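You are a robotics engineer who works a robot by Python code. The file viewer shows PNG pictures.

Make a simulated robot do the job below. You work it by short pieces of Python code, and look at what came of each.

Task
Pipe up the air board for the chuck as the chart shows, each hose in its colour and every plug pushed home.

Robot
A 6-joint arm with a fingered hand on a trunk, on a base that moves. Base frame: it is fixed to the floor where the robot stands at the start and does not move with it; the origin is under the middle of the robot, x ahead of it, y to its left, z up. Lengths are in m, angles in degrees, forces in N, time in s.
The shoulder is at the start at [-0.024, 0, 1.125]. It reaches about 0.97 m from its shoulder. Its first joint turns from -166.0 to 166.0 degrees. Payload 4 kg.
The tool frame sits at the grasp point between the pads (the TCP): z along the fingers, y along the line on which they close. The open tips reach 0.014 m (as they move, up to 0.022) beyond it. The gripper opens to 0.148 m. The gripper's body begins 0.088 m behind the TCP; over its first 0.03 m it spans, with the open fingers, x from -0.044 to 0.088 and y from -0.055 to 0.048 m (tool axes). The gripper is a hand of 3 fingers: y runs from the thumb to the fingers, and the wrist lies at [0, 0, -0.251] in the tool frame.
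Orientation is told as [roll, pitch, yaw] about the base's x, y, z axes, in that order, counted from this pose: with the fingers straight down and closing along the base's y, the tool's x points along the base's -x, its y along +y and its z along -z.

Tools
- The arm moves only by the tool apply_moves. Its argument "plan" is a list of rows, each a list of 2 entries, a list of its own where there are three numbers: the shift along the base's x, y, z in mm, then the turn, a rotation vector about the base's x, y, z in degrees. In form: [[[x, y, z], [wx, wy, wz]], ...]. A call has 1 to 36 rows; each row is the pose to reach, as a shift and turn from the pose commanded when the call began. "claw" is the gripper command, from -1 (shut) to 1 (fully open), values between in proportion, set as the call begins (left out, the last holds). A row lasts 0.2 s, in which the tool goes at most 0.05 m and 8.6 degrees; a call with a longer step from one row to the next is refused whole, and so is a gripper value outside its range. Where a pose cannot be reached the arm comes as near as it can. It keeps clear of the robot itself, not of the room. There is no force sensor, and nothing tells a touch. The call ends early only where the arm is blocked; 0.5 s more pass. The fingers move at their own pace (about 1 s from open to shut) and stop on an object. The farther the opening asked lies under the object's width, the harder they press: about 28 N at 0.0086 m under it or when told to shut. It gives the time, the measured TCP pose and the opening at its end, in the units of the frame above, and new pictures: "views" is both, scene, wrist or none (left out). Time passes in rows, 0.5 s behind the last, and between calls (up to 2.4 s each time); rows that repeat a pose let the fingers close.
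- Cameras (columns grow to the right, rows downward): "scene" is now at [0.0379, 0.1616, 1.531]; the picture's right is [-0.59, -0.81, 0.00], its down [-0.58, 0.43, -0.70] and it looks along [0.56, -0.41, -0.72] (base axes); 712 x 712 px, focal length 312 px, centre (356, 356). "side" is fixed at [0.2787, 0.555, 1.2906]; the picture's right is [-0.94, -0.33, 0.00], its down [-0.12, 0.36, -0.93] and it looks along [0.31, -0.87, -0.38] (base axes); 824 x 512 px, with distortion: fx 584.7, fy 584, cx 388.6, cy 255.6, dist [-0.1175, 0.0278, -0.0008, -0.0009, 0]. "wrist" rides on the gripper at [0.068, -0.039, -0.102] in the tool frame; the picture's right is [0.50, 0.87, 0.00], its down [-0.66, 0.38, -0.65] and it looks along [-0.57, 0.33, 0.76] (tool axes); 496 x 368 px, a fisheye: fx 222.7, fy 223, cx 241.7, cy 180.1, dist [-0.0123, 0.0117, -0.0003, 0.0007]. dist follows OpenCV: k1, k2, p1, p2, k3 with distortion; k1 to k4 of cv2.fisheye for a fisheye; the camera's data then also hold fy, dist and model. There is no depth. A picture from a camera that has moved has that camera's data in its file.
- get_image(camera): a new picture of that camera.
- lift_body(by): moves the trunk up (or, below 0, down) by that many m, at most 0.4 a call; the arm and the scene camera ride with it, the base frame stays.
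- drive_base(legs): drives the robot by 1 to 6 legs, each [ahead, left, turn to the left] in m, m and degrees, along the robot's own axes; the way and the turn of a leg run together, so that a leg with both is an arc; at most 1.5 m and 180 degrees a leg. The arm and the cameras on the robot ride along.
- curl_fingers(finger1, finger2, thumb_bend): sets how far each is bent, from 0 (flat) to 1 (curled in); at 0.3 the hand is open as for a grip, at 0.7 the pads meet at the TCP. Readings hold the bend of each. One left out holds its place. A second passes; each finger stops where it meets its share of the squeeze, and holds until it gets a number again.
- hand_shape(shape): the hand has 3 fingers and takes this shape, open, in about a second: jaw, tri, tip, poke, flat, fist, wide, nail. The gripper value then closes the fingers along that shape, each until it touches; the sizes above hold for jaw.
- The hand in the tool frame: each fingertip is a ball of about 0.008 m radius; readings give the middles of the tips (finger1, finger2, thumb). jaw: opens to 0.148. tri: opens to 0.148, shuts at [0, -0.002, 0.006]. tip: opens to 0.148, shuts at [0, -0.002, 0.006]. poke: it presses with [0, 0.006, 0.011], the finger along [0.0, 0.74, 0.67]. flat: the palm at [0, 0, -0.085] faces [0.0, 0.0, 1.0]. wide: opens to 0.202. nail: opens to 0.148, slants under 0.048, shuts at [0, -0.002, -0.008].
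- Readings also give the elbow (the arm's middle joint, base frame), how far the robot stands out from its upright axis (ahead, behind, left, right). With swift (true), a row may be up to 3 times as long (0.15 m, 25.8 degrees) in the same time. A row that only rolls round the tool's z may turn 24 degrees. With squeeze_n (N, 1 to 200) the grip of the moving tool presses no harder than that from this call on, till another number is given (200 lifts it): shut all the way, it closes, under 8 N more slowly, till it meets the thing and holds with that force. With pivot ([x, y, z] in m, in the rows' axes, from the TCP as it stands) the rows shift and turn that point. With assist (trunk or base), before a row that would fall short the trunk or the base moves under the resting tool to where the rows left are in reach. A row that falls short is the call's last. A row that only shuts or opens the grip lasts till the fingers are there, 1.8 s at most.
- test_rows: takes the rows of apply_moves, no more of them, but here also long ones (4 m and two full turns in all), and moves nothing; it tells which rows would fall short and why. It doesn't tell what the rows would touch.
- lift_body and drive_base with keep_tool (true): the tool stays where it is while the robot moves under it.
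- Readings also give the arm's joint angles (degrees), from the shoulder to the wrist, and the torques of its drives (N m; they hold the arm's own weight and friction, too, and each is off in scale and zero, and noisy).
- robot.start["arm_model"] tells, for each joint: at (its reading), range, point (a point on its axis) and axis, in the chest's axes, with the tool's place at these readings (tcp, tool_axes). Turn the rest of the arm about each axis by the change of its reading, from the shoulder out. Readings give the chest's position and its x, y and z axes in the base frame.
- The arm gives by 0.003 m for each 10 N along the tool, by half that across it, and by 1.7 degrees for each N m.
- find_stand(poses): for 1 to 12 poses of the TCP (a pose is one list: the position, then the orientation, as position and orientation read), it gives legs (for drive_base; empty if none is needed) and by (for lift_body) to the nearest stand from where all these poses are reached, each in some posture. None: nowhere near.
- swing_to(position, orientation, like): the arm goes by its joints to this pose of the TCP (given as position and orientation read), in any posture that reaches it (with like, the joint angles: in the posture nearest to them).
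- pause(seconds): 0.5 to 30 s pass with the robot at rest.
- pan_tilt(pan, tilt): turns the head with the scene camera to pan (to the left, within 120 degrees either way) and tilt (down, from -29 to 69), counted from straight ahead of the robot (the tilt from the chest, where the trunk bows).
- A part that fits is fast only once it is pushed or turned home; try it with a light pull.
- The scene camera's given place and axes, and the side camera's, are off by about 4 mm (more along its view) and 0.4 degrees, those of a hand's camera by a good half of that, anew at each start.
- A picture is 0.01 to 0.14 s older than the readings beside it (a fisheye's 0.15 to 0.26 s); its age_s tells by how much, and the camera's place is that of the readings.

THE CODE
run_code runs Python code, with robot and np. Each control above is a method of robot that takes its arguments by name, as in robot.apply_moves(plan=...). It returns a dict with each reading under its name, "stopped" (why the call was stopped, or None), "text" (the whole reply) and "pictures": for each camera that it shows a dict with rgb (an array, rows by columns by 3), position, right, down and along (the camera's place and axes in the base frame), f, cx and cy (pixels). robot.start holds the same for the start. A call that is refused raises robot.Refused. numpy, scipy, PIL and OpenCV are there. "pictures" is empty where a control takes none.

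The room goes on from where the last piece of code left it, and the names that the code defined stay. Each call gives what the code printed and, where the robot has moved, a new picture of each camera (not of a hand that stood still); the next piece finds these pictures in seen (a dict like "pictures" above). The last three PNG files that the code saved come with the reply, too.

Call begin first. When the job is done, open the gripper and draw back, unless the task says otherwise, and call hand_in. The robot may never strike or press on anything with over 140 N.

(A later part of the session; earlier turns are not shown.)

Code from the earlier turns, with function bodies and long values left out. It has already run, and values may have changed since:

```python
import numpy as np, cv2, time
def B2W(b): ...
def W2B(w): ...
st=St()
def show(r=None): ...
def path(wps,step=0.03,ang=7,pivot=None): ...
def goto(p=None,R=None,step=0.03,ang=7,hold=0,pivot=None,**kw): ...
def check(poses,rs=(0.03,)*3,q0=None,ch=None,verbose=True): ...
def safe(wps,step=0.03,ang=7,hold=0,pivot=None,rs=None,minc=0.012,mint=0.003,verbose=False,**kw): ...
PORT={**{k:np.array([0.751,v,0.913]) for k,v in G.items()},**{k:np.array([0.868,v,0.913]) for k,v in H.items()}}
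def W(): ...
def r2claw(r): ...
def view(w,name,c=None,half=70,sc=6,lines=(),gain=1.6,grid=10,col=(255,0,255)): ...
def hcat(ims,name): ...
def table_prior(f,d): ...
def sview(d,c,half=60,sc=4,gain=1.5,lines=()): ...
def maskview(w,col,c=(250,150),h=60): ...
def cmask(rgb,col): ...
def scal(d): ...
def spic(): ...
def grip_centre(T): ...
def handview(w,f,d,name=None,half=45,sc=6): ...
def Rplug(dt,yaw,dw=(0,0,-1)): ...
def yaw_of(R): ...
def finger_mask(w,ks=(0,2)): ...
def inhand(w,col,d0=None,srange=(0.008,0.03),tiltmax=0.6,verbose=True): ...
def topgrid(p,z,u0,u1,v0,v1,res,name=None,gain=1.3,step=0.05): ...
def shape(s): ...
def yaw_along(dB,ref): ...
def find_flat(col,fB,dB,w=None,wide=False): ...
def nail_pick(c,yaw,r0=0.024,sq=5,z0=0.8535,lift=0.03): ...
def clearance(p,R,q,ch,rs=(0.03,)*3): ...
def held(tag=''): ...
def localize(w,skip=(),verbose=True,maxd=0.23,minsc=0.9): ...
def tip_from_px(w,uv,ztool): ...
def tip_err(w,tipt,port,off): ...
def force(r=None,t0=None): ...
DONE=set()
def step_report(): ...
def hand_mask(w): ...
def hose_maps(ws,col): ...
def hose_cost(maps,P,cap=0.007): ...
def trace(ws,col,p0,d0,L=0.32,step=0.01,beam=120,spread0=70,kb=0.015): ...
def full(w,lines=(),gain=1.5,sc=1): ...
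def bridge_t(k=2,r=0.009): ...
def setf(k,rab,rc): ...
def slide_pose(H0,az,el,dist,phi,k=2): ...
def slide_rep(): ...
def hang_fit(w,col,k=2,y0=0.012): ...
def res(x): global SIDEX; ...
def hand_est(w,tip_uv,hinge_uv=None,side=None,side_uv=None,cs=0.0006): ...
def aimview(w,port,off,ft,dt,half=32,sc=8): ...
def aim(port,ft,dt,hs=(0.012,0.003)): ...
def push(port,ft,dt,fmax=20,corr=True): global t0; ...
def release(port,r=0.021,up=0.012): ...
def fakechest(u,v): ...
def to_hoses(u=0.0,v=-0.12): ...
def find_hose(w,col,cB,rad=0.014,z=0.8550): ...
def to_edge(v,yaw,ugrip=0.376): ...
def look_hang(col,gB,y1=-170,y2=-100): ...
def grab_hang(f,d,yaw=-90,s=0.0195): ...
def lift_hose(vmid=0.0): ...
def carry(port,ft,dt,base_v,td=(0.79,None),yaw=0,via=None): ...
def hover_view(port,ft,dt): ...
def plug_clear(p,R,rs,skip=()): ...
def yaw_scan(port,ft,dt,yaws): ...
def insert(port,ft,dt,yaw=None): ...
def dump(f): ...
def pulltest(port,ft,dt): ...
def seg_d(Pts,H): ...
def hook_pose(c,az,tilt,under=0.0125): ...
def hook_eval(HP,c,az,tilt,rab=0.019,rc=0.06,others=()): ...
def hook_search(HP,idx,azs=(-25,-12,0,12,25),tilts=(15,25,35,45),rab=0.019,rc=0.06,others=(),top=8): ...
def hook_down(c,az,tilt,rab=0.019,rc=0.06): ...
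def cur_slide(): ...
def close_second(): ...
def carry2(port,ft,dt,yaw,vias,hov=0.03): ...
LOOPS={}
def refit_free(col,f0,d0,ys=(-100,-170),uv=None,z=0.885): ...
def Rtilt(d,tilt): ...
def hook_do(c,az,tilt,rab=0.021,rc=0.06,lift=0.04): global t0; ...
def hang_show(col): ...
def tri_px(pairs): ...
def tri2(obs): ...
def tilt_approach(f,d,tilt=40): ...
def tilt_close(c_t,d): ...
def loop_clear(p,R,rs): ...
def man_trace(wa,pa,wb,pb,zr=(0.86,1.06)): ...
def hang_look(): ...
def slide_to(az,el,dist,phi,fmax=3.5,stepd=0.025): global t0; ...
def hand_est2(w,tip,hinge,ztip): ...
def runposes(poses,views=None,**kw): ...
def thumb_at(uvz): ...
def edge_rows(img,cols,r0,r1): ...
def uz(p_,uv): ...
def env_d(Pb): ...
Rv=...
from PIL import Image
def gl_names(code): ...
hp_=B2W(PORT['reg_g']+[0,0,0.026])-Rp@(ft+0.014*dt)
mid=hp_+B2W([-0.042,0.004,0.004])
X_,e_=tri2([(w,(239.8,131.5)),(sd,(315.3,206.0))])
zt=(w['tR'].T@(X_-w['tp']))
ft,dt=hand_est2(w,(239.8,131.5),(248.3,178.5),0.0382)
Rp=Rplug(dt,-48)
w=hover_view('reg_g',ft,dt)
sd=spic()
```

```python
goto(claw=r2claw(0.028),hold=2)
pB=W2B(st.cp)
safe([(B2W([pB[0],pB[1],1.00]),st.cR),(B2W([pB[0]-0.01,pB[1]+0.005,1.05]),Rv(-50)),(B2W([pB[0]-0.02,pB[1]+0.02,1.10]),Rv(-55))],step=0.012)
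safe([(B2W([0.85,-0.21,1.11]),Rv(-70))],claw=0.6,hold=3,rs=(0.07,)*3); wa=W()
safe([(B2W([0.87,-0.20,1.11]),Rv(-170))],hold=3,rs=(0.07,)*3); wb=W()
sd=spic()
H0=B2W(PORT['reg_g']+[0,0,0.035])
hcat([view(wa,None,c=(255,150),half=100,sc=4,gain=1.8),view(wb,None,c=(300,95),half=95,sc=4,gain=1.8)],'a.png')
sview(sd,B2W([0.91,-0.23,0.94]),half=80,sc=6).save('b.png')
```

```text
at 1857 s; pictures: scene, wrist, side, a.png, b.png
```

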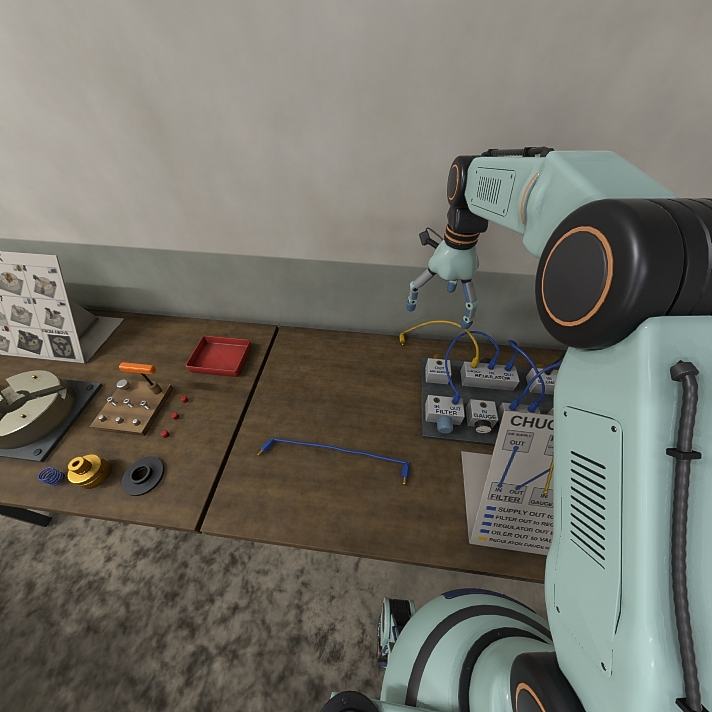

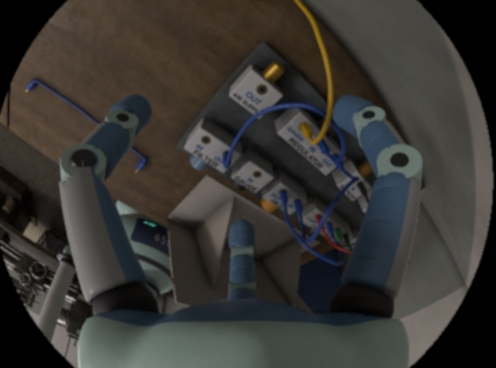

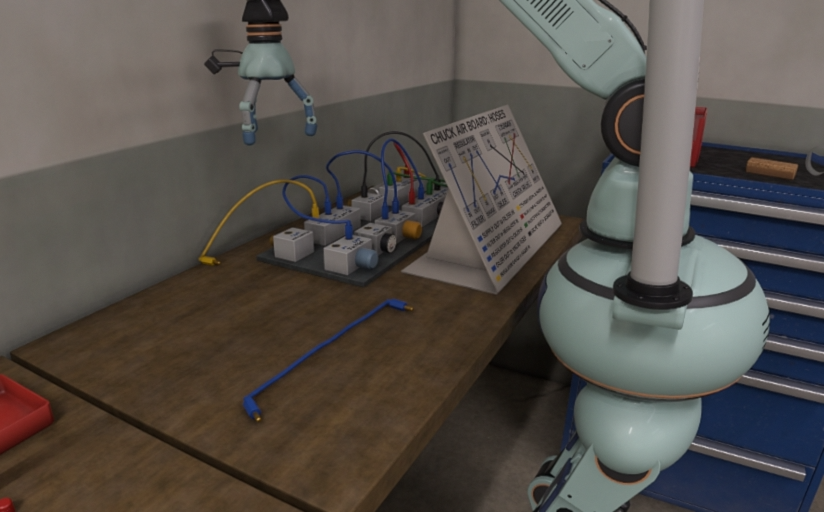

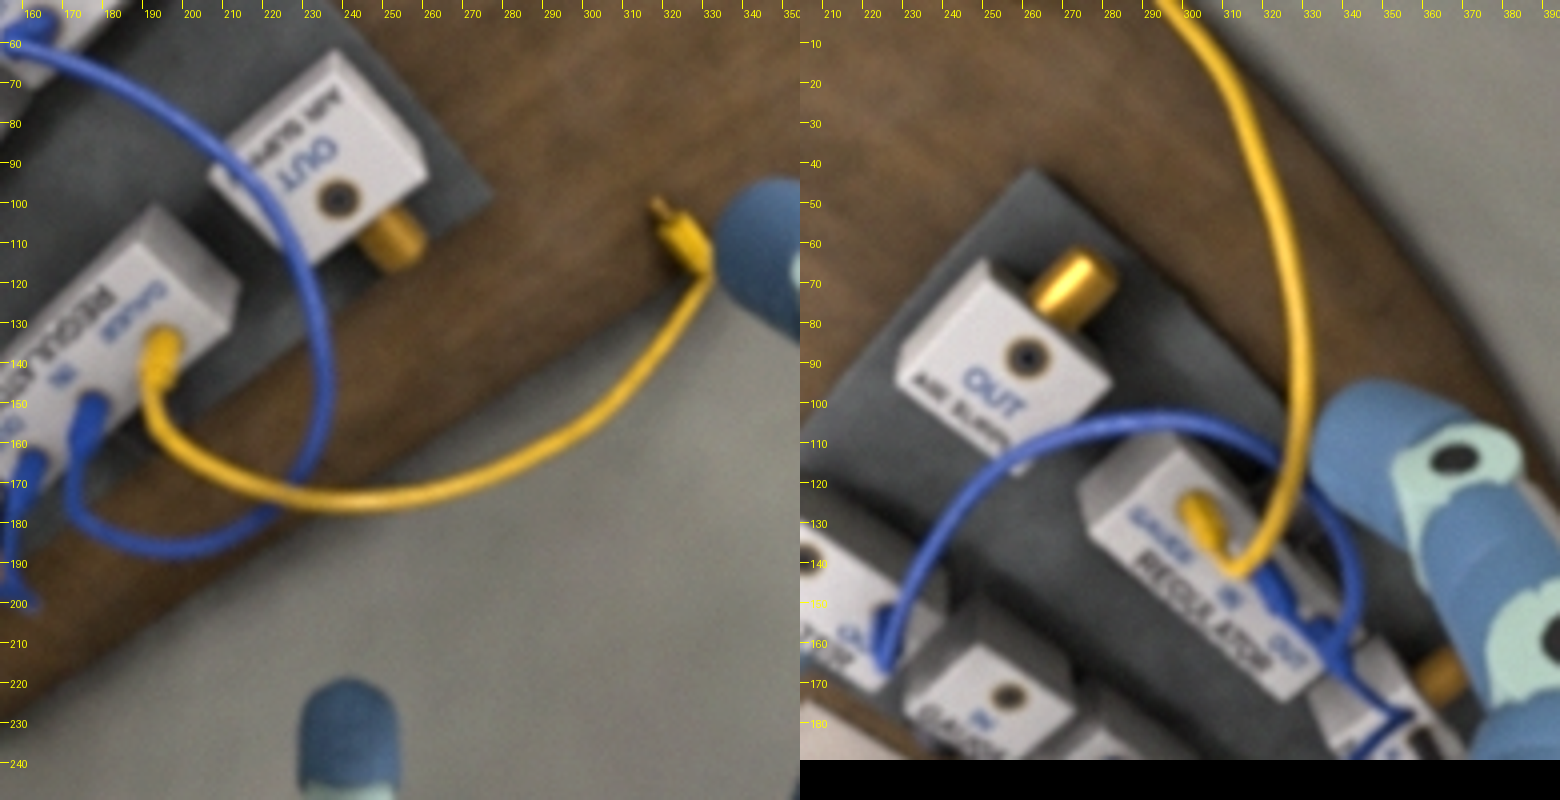

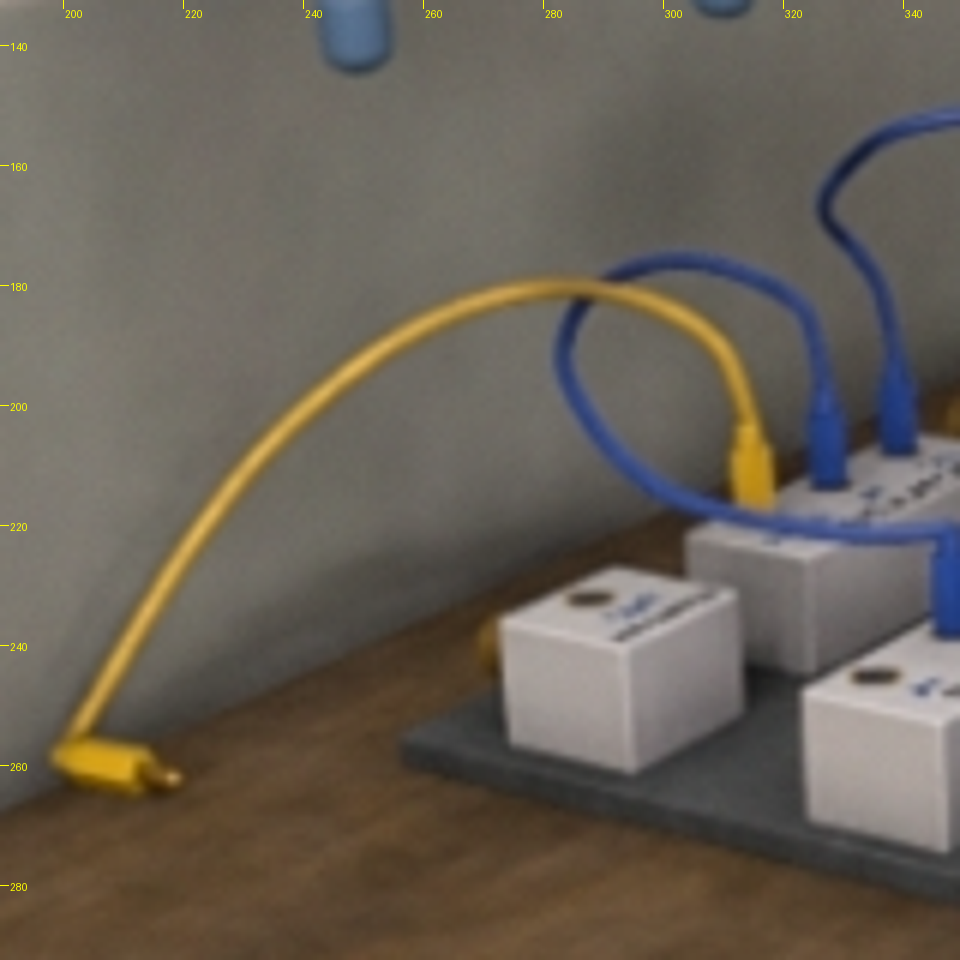

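```python
pa_=[(195,159),(203,166),(215,171),(230,174),(245,174.5),(260,173),(275,169),(290,162),(305,152),(318,137),(330,119)]
HPa=man_trace(wa,pa_,wb,[(313,142),(320,137),(325,125),(328.5,108),(329.5,88),(327,66),(321,45),(313,23),(304,9),(296,0),(285,-10)],zr=(0.86,1.02))
print()
HPb=man_trace(wa,pa_,sd,[(314,203),(311,192),(305,185.5),(295,181.5),(283,180.5),(270,182.5),(256,188.5),(243,197.5),(230,211),(218,228),(202,255)],zr=(0.86,1.02))
print()
pd_=[(173,176),(182,184),(197,187),(212,183),(225,173),(233,160),(235,143),(233,123),(226,105),(214,89),(198,76),(178,66)]
Da=man_trace(wa,pd_,wb,[(337,163),(343,150),(341,136),(334,124),(322,113),(308,106),(294,104),(276,107),(258,115),(244,127),(234,143),(226,162)],zr=(0.92,1.03))
```

```text
[ 0.8867 -0.3322  0.9505] 0.23
[ 0.8914 -0.3146  0.978 ] 1.07
[ 0.9003 -0.2989  0.993 ] 0.04
[ 0.9163 -0.2876  0.993 ] 0.07
[ 0.9315 -0.2753  0.9895] 0.03
[ 0.9455 -0.2611  0.9845] 0.08
[ 0.9593 -0.245   0.9755] 0.02
[ 0.9733 -0.2262  0.961 ] 0.08
[ 0.9884 -0.2034  0.939 ] 0.07
[ 0.9991 -0.1754  0.9085] 0.02
[ 1.0092 -0.1401  0.8665] 16.73

[ 0.8803 -0.3211  0.9675] 0.03
[ 0.8898 -0.3123  0.9815] 0.07
[ 0.9021 -0.301   0.9895] 0.04
[ 0.9166 -0.2879  0.9925] 0.04
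[ 0.9299 -0.2741  0.992 ] 0.03
[ 0.9428 -0.2594  0.9885] 0.08
[ 0.9547 -0.2428  0.982 ] 0.03
[ 0.9663 -0.2238  0.9705] 0.01
[ 0.9796 -0.2016  0.951 ] 0.03
[ 0.9831 -0.1744  0.9315] 0.01
[ 0.9799 -0.143   0.9125] 0.01

[ 0.8882 -0.3903  0.9425] 0.01
[ 0.89  -0.355  0.986] 0.0
[ 0.9056 -0.3395  0.99  ] 0.08
[ 0.9145 -0.3189  0.989 ] 0.05
[ 0.9157 -0.2964  0.9845] 0.03
[ 0.9106 -0.2781  0.977 ] 0.11
[ 0.8986 -0.2645  0.964 ] 0.02
[ 0.8761 -0.2484  0.961 ] 0.02
[ 0.8498 -0.2358  0.9705] 0.01
[ 0.8287 -0.2375  0.9545] 1.82
[ 0.806  -0.2505  0.92  ] 2.0
[ 0.7768 -0.2599  0.92  ] 0.39
at 1857 s; pictures: none, as the robot has not moved
```

```python
HP=np.vstack([H0,HPb[0:2],(HPa[2:9]+HPb[2:9])/2,HPa[9:10]])
LOOPS['blueD']=np.array([B2W(x_) for x_ in [(0.873,-0.3705,0.941),(0.877,-0.367,0.972),(0.89,-0.355,0.986),(0.9056,-0.3395,0.99),(0.9145,-0.3189,0.989),(0.9157,-0.2964,0.9845),(0.9106,-0.2781,0.977),(0.8986,-0.2645,0.966),(0.8761,-0.2495,0.958),(0.85,-0.241,0.952),(0.825,-0.241,0.947),(0.79,-0.252,0.942),(0.753,-0.268,0.941)]])
cA=(HPa[4]+HPb[4])/2; cB_=(HPa[5]+HPb[5])/2
for s_ in (0,0.5,1.0):
  c_=cA+(cB_-cA)*s_
  for az_,tl in ((40,25),(47,25),(47,35),(40,35)):
    e_=hook_eval(HP,c_,az_,tl,0.022,0.055,others=[LOOPS['blueD']])
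    p_,R_=hook_pose(c_,az_,tl)
    o_=check(path([(p_+[0,0,0.06],R_),(p_,R_)]),rs=(0.022,0.022,0.055),verbose=False)
    print(np.round(W2B(c_),3),az_,tl,{k_:round(float(v_),4) for k_,v_ in e_.items()},{k_:np.round(v_,3) for k_,v_ in o_.items() if k_ in('wall','ik','marg')},loop_clear(p_,R_,(0.022,0.022,0.055))['blue1'])
```

```text
[ 0.931 -0.275  0.991] 40 25 {'blk': 0.0666, 'chart': 0.2009, 'plug': 0.0652, 'hose': 0.0079, 'oth': 0.0001} {'wall': np.float64(0.042), 'ik': np.float64(0.0), 'marg': np.float64(45.028)} 76
[ 0.931 -0.275  0.991] 47 25 {'blk': 0.0662, 'chart': 0.2092, 'plug': 0.0637, 'hose': 0.0076, 'oth': -0.0018} {'wall': np.float64(0.037), 'ik': np.float64(0.0), 'marg': np.float64(44.999)} 78
[ 0.931 -0.275  0.991] 47 35 {'blk': 0.0646, 'chart': 0.177, 'plug': 0.0611, 'hose': 0.0078, 'oth': -0.0037} {'wall': np.float64(0.049), 'ik': np.float64(0.0), 'marg': np.float64(45.833)} 56
[ 0.931 -0.275  0.991] 40 35 {'blk': 0.0649, 'chart': 0.1654, 'plug': 0.0626, 'hose': 0.008, 'oth': -0.0016} {'wall': np.float64(0.053), 'ik': np.float64(0.0), 'marg': np.float64(45.888)} 59
[ 0.937 -0.267  0.989] 40 25 {'blk': 0.067, 'chart': 0.2065, 'plug': 0.071, 'hose': 0.0074, 'oth': 0.006} {'wall': np.float64(0.037), 'ik': np.float64(0.0), 'marg': np.float64(44.952)} 85
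[ 0.937 -0.267  0.989] 47 25 {'blk': 0.0666, 'chart': 0.2148, 'plug': 0.0701, 'hose': 0.0082, 'oth': 0.0029} {'wall': np.float64(0.03), 'ik': np.float64(0.0), 'marg': np.float64(44.914)} 85
[ 0.937 -0.267  0.989] 47 35 {'blk': 0.0645, 'chart': 0.1828, 'plug': 0.0675, 'hose': 0.0083, 'oth': 0.0015} {'wall': np.float64(0.044), 'ik': np.float64(0.0), 'marg': np.float64(45.752)} 64
[ 0.937 -0.267  0.989] 40 35 {'blk': 0.0649, 'chart': 0.1712, 'plug': 0.0685, 'hose': 0.0076, 'oth': 0.0043} {'wall': np.float64(0.049), 'ik': np.float64(0.0), 'marg': np.float64(45.814)} 68
[ 0.944 -0.26   0.986] 40 25 {'blk': 0.0675, 'chart': 0.2122, 'plug': 0.0775, 'hose': 0.0074, 'oth': 0.0125} {'wall': np.float64(0.03), 'ik': np.float64(0.0), 'marg': np.float64(44.874)} 94
[ 0.944 -0.26   0.986] 47 25 {'blk': 0.067, 'chart': 0.2205, 'plug': 0.0771, 'hose': 0.0082, 'oth': 0.0087} {'wall': np.float64(0.024), 'ik': np.float64(0.0), 'marg': np.float64(44.828)} 93
[ 0.944 -0.26   0.986] 47 35 {'blk': 0.0647, 'chart': 0.1887, 'plug': 0.0734, 'hose': 0.0083, 'oth': 0.0061} {'wall': np.float64(0.038), 'ik': np.float64(0.0), 'marg': np.float64(45.67)} 71
[ 0.944 -0.26   0.986] 40 35 {'blk': 0.0651, 'chart': 0.1771, 'plug': 0.0739, 'hose': 0.0076, 'oth': 0.0101} {'wall': np.float64(0.044), 'ik': np.float64(0.0), 'marg': np.float64(45.74)} 75
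at 1857 s; pictures: none, as the robot has not moved
```

```python
c_=cB_
p_,R_=hook_pose(c_,46,33)
safe([(p_+B2W([-0.05,0.0,0.10]),R_)],rs=(0.07,)*3,claw=0.2)
hook_do(c_,46,33,rab=0.022,rc=0.055,lift=0.012); show(); print(cur_slide())
```

```text
[ 0.1635  0.0486 -0.2262]
[ 0.7805  0.0138 -1.3189] [[6.0, 3.5, 4.9], [-7.0, 3.9, 5.3], [0.1, -56.7, 6.0]]
t 1869.2 B [ 0.9437 -0.262   0.9952] ori [-32.6, 0.1, 125.9] open 0.0449 bend [0.7, 0.7, 0.45] q [5.7, 42.3, 0.0, 83.7, 45.2, 37.6, 94.2] stop None
(np.float64(43.12417173330596), np.float64(24.67892756085561), np.float64(0.10770963989301327))
at 1869 s; pictures: scene, wrist, side, a.png
```

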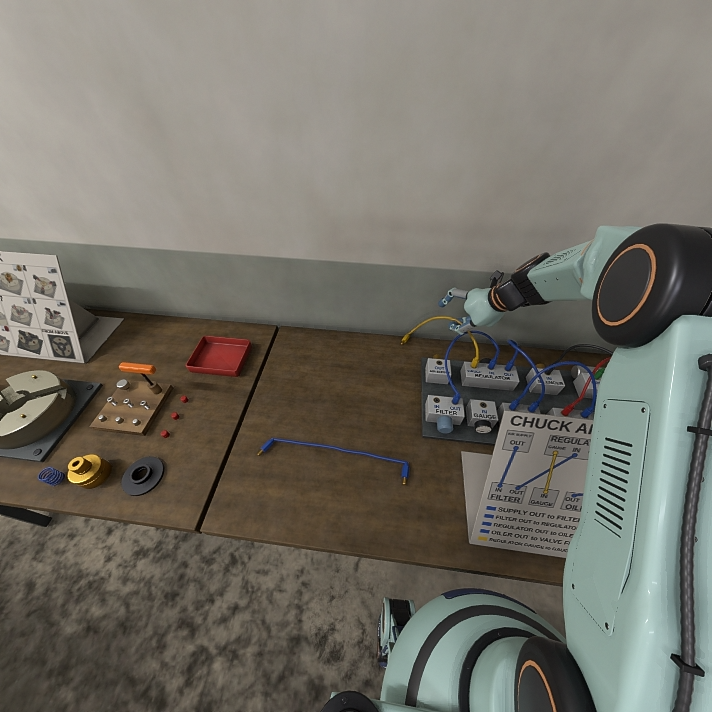

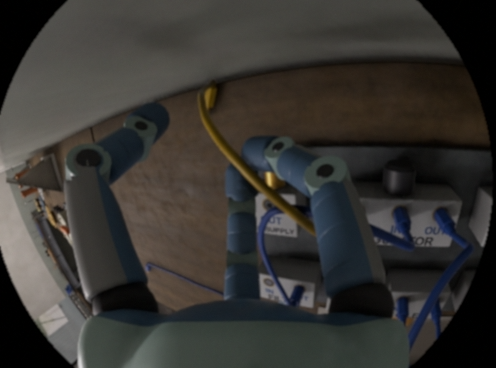

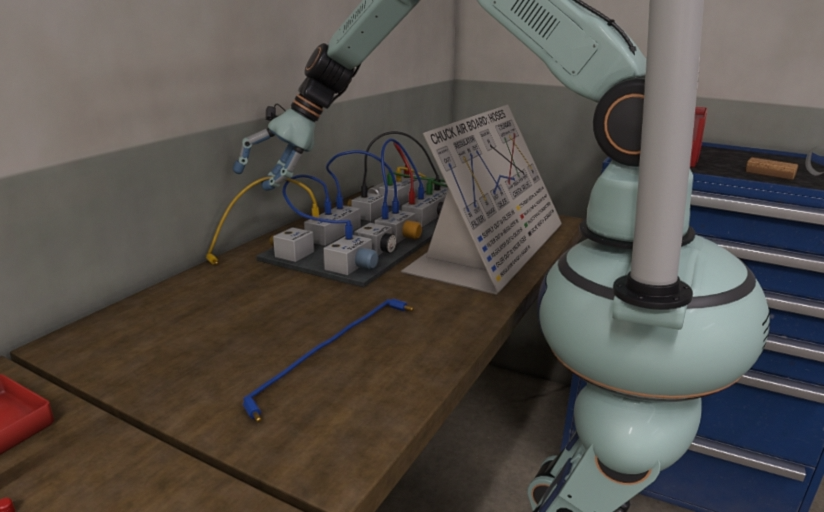

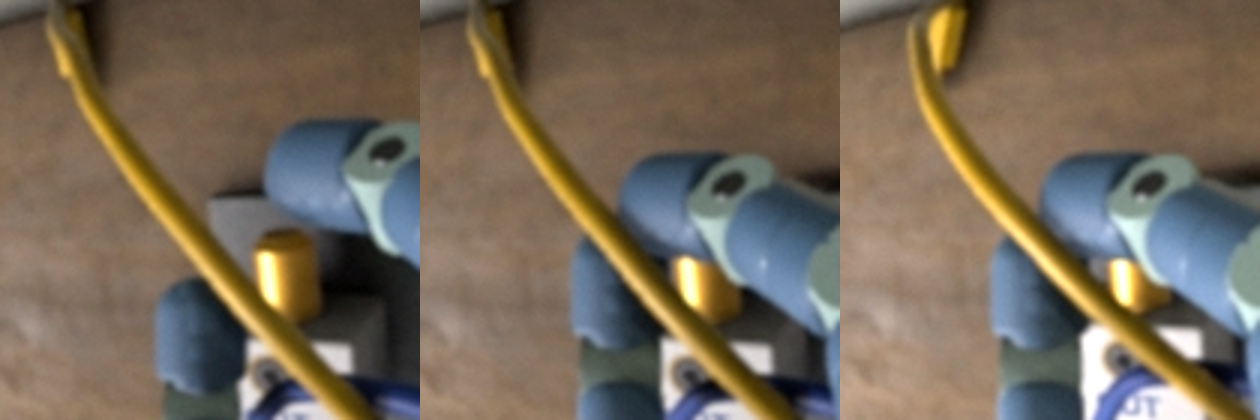

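```python
setf(2,None,0.044)
ok=slide_to(58,24,0.14,34,fmax=4,stepd=0.018)
if ok: ok=slide_to(76,25,0.185,35,fmax=4,stepd=0.018)
if ok: ok=slide_to(98,27,0.24,35,fmax=4,stepd=0.018)
if ok:
    setf(2,None,0.04)
    ok=slide_to(102,29,0.275,15,fmax=4,stepd=0.018)
w=hang_look(); show()
```

```text
d 0.122 dF [-1.2 -1.6 -1.4] | d 0.138 dF [1.3 0.5 0.7] | 
d 0.152 dF [ 0.1 -0.1 -1. ] | d 0.168 dF [ 0.2  0.  -0.7] | d 0.183 dF [ 0.3 -0.3  0.3] | 
d 0.197 dF [0.2 0.3 0.5] | d 0.210 dF [ 0.1 -0.7  0.4] | d 0.225 dF [ 0.1  0.1 -0.2] | d 0.239 dF [ 0.2  0.4 -0.2] | 
d 0.255 dF [-0.3 -1.   0.7] | d 0.273 dF [-0.1 -1.6 -1. ] | 
t 1882.9 B [ 0.823  -0.0914  1.0835] ori [-15.1, 0.2, -178.2] open 0.0316 bend [0.69, 0.69, 0.52] q [-14.7, 33.6, 0.0, 78.5, 15.7, 64.0, 85.3] stop None
at 1883 s; pictures: scene, wrist, side, a.png
```

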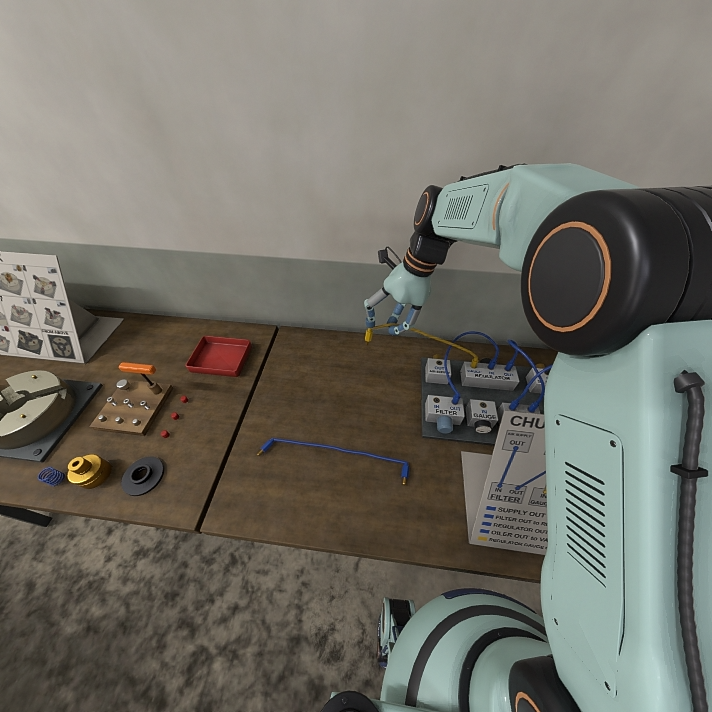

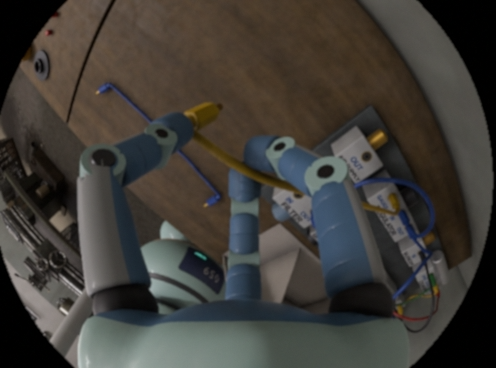

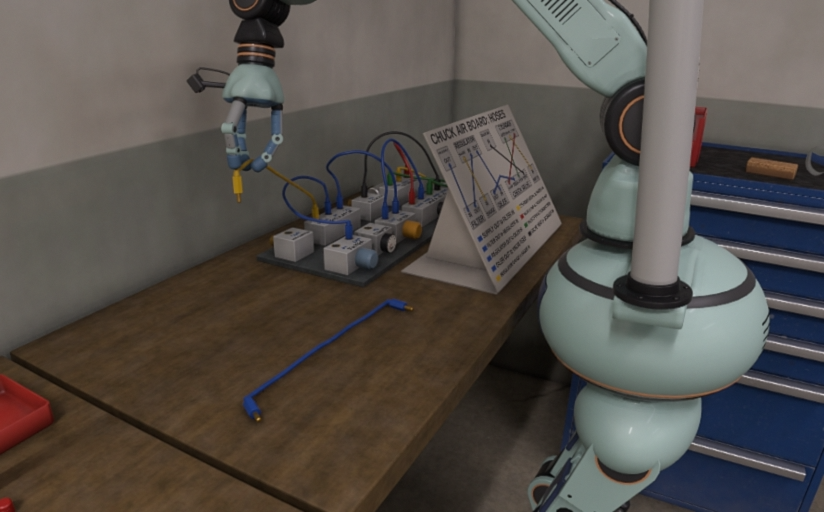

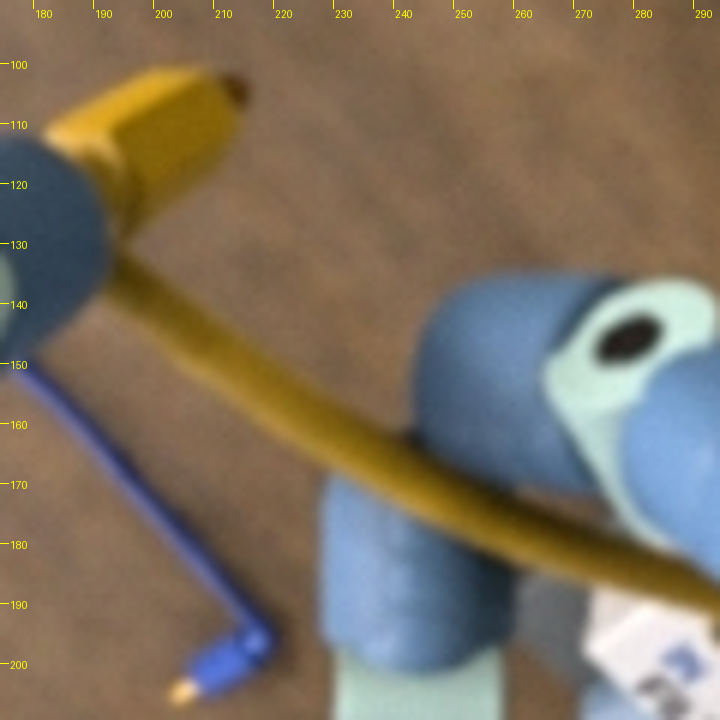

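```python
ok=slide_to(102,30,0.288,15,fmax=4.5)
if ok: ok=slide_to(102,31,0.295,0,fmax=4.5)
goto(hold=4)
w=hang_look(); show(); print(cur_slide(), st.r['fingertips'])
```

```text
d 0.284 dF [ 0.1 -0.5 -0.2] | 
d 0.288 dF [-1.   0.4  0.6] | d 0.293 dF [-1.3  3.4  2.8] | FORCE
t 1889.3 B [ 0.8192 -0.0779  1.1001] ori [0.1, 0.2, -178.2] open 0.0303 bend [0.7, 0.7, 0.52] q [-22.6, 33.6, 0.0, 74.2, -1.7, 68.3, 100.7] stop None
(np.float64(102.0), np.float64(30.999999999999968), np.float64(0.295)) [[0.0072, 0.0032, 0.0056], [-0.007, 0.0044, 0.0056], [0.0002, -0.0403, 0.0063]]
at 1889 s; pictures: scene, wrist, side, a.png
```

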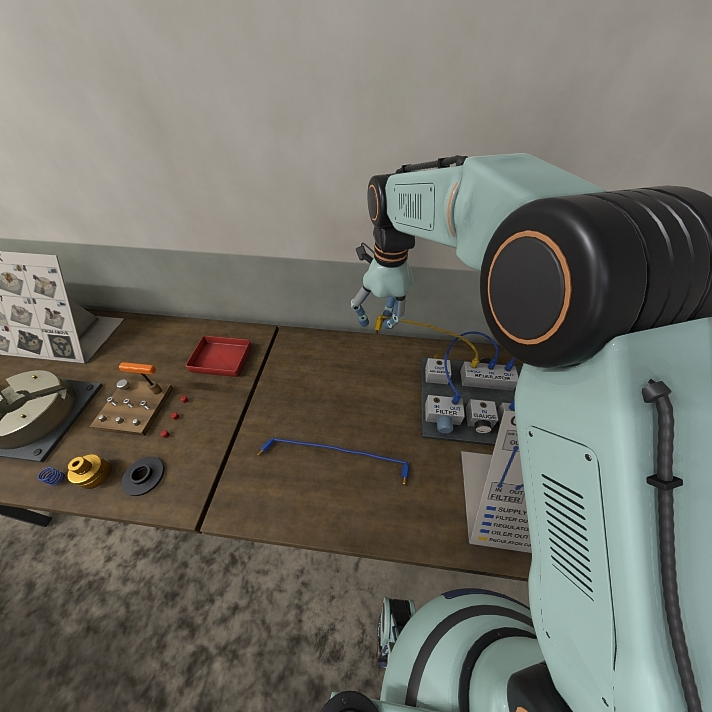

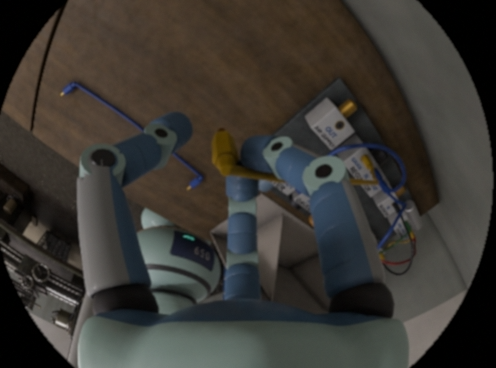

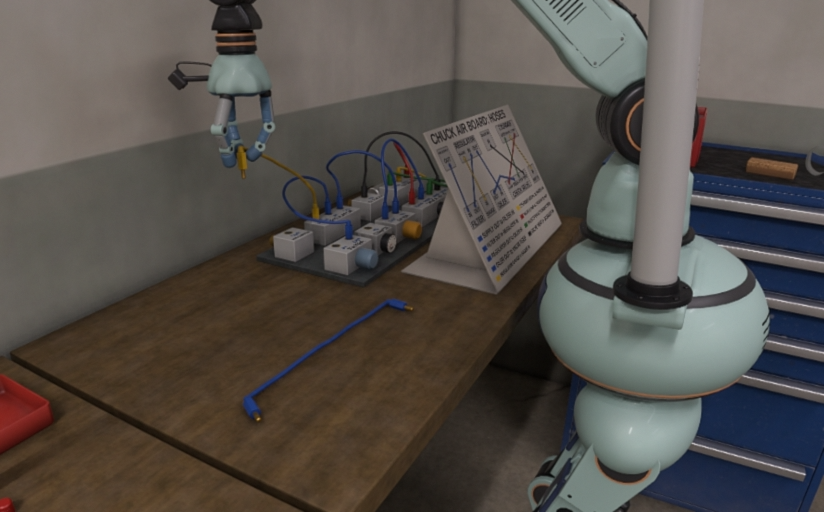

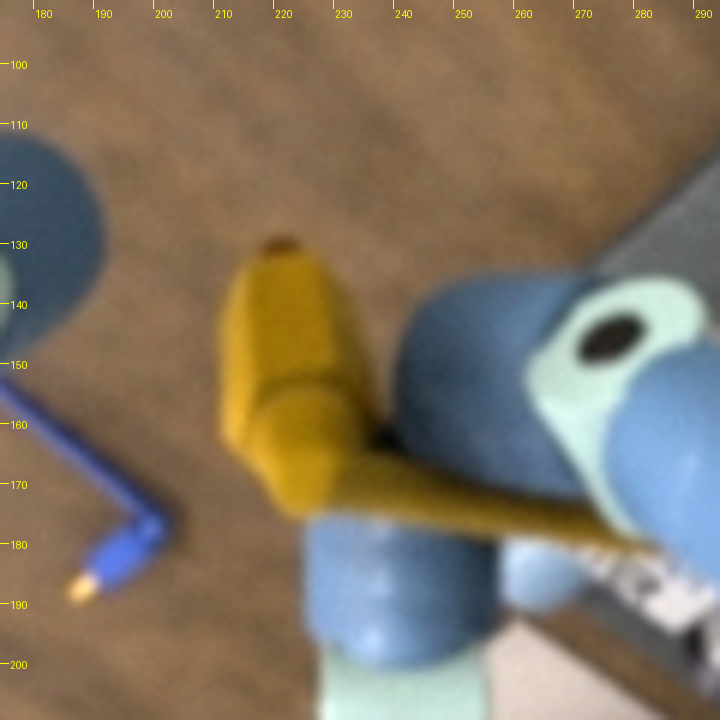

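```python
ok=slide_to(102,31,0.2965,0,fmax=4.5)
goto(hold=5)
w=hang_look(); im0=Image.open('a.png').copy()
w=close_second()
sd=spic()
hcat([im0.resize((480,480)),Image.open('a.png').copy(),sview(sd,st.p,half=26,sc=12,gain=2.0)],'a.png'); show()
```

```text
d 0.295 dF [-0.   0.1 -0.3] | 
[[7.2, 3.2, 5.6], [-7.0, 4.4, 5.6], [0.6, -33.3, 9.2]]
[[7.3, 3.6, 5.1], [-7.6, 4.7, 6.2], [0.1, -22.1, 10.3]]
[[3.4, 4.8, 4.9], [-6.2, 7.1, 4.5], [-0.3, -16.8, 8.0]]
held  c [-4.1 -5.1  5.8] rad 12.4 open 0.0051
t 1897.7 B [ 0.8221 -0.0902  1.0928] ori [0.0, 0.2, -178.2] open 0.0051 bend [0.71, 0.7, 0.67] q [-21.3, 33.6, 0.0, 75.6, -1.6, 66.9, 99.5] stop None
at 1898 s; pictures: scene, wrist, side, a.png
```

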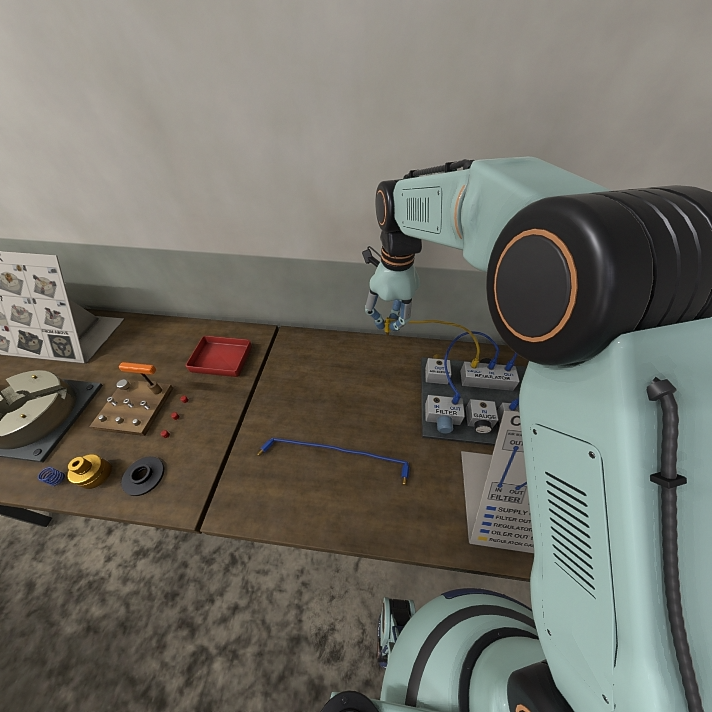

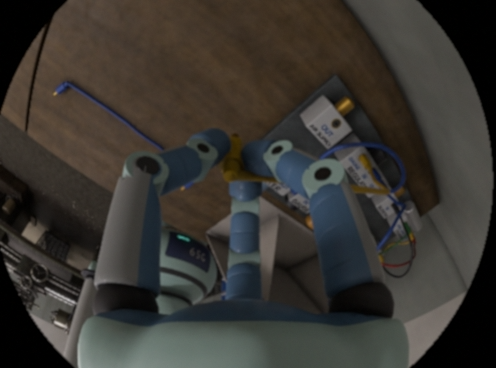

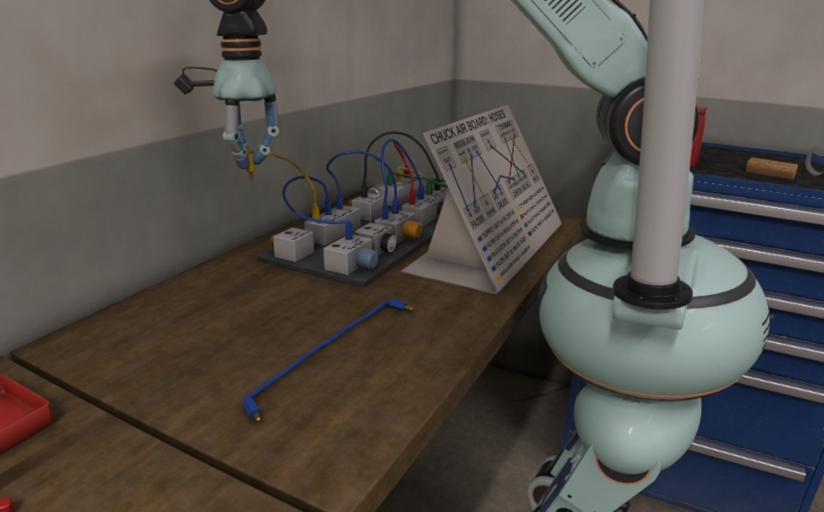

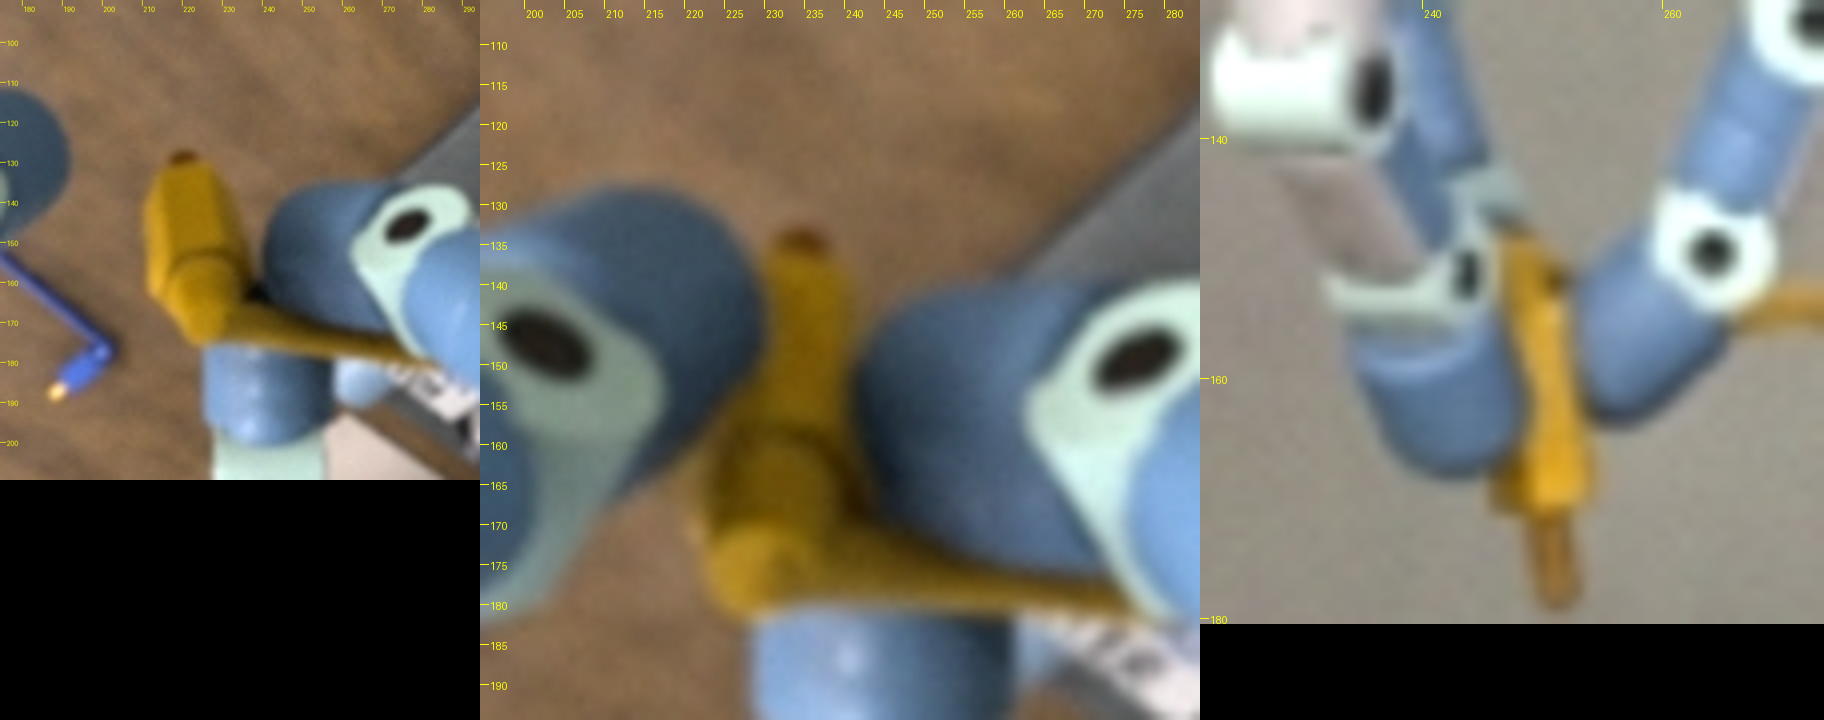

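```python
X_,e_=tri2([(w,(234.5,136.3)),(sd,(251.3,178.4))]); zt=(w['tR'].T@(X_-w['tp'])); print(e_, zt*1000)
ft,dt=hand_est2(w,(234.5,136.3),(229.5,175.0),zt[2])
yaw_scan('gauge',ft,dt,[-150,-130,-110,-90,-70,-50])
LOOPS['blue2']=np.array([B2W(x_) for x_ in [(0.753,-0.403,0.941),(0.752,-0.408,0.98),(0.755,-0.425,1.02),(0.755,-0.46,1.05),(0.753,-0.50,1.05),(0.753,-0.54,1.01),(0.753,-0.568,0.941)]])
for yy in (-130,-110,-90,-70):
    Rp=Rplug(dt,yy); p_=B2W(PORT['gauge'])-Rp@ft
    o_=check([(p_,Rp)],rs=(0.028,)*3,verbose=False)
    print(yy,loop_clear(p_,Rp,(0.028,)*3),round(o_['chart'],3))
```

```text
[[0.0, 0.0], [-0.0, 0.0]] [-3.322  -4.2239 35.9923]
tip [-3.3 -4.2 36. ] d [-0.075  0.075  0.994]
plug clearance by yaw -150:19/15 -130:15/6 -110:20/13 -90:31/27 -70:25/15 -50:20/10
-130 {'green': 262, 'yellow1': 302, 'red': 122, 'black': 160, 'blue1': 32, 'blueD': 40, 'blue2': 2} 0.095
-110 {'green': 257, 'yellow1': 298, 'red': 126, 'black': 151, 'blue1': 30, 'blueD': 43, 'blue2': 12} 0.092
-90 {'green': 259, 'yellow1': 301, 'red': 137, 'black': 149, 'blue1': 37, 'blueD': 27, 'blue2': 30} 0.09
-70 {'green': 269, 'yellow1': 311, 'red': 154, 'black': 155, 'blue1': 47, 'blueD': 14, 'blue2': 47} 0.085
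at 1898 s; pictures: none, as the robot has not moved
```

```python
carry2('gauge',ft,dt,-90,[(0.835,-0.19,1.16,-160),(0.85,-0.27,1.20,-135),(0.85,-0.325,1.205,-105),(0.79,-0.335,1.15,-90),(0.757,-0.336,1.06,-90)],hov=0.03)
w=hover_view('gauge',ft,dt)
sd=spic()
hcat([Image.open('a.png').copy(),sview(sd,st.p,half=26,sc=14,gain=2.0)],'a.png'); show()
```

```text
max dist 0.28068076800012254
held  c [-3.8 -5.8  5.6] rad 11.6 open 0.0046
loc ['gauge'] [[-1.4, -0.3]] -> [-1.38 -0.28]
t 1907.2 B [ 0.7573 -0.3376  0.9741] ori [-4.2, 4.2, -100.3] open 0.0046 bend [0.72, 0.71, 0.67] q [6.2, 32.0, 0.0, 100.8, 5.3, 48.1, -10.4] stop None
at 1908 s; pictures: scene, wrist, side, a.png
```

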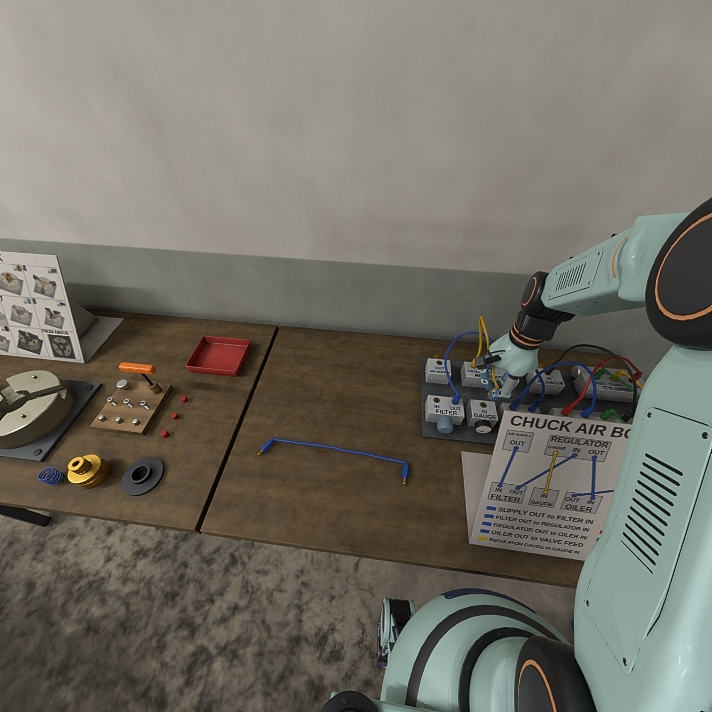

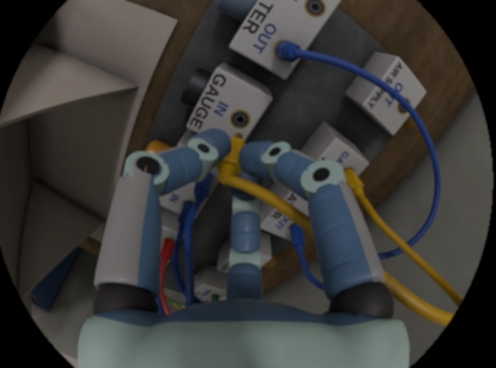

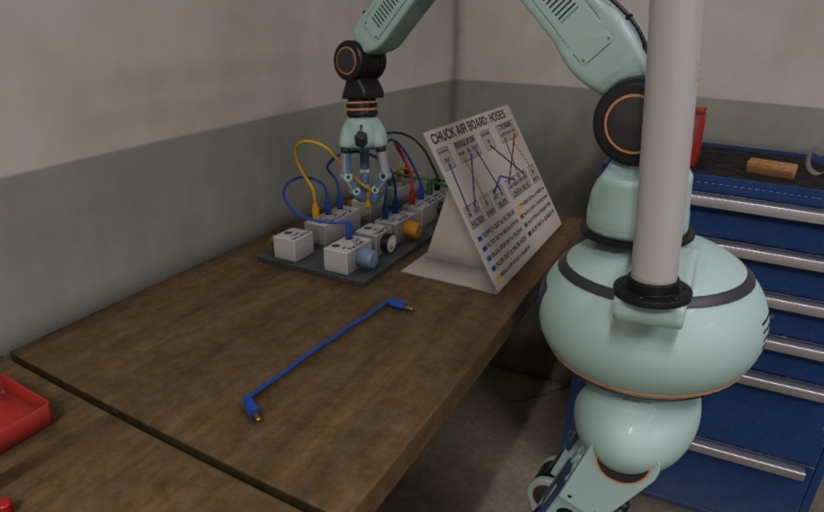

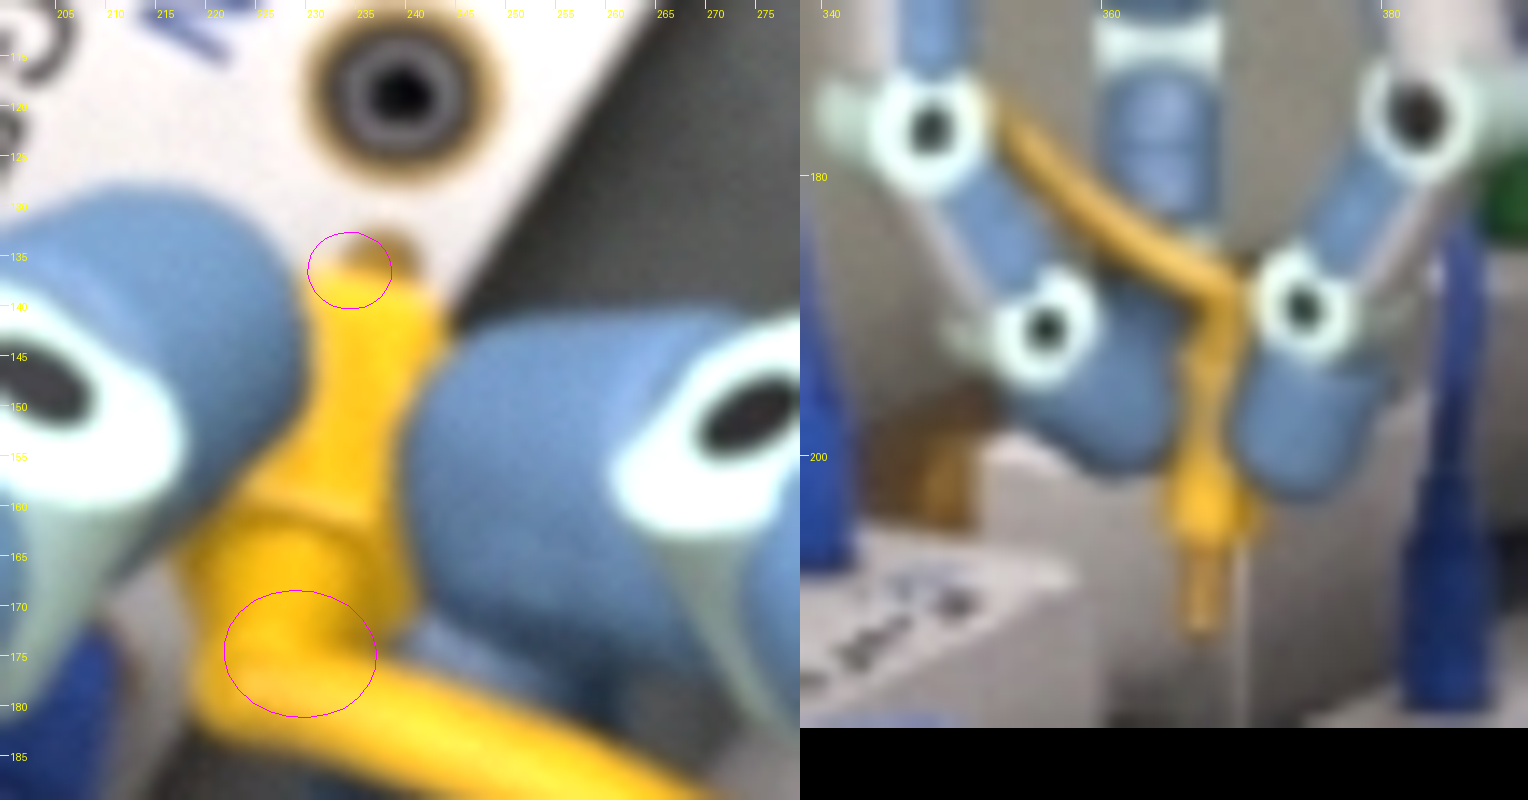

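```python
X_,e_=tri2([(w,(237.7,135.5)),(sd,(367.0,212.6))]); zt=(w['tR'].T@(X_-w['tp'])); print(e_, zt*1000)
ft,dt=hand_est2(w,(237.7,135.5),(225.3,177.0),0.0362)
Rp=Rplug(dt,-90)
yaw_scan('gauge',ft,dt,[-100,-90,-80])
safe([(B2W(PORT['gauge']+[0,0,0.02])-Rp@(ft+0.014*dt),Rp)],step=0.006,ang=3,hold=2)
w=hover_view('gauge',ft,dt)
sd=spic()
hcat([Image.open('a.png').copy(),sview(sd,st.p,half=30,sc=13,gain=2.0)],'a.png'); held(); show()
```

```text
[[1.7, -0.1], [0.6, -0.0]] [-1.3307 -1.3488 36.8467]
tip [-1.7 -2.5 36.2] d [0.009 0.133 0.991]
plug clearance by yaw -100:29/23 -90:32/27 -80:26/19
loc ['gauge'] [[0.4, 0.6]] -> [0.44 0.55]
held  c [-7.2 -6.5  5. ] rad 12.3 open 0.0042
t 1911.2 B [ 0.7595 -0.3366  0.963 ] ori [-7.4, -0.3, -99.9] open 0.0042 bend [0.72, 0.7, 0.67] q [3.6, 34.5, 0.0, 98.4, -1.0, 50.5, -3.7] stop None
at 1912 s; pictures: scene, wrist, side, a.png
```

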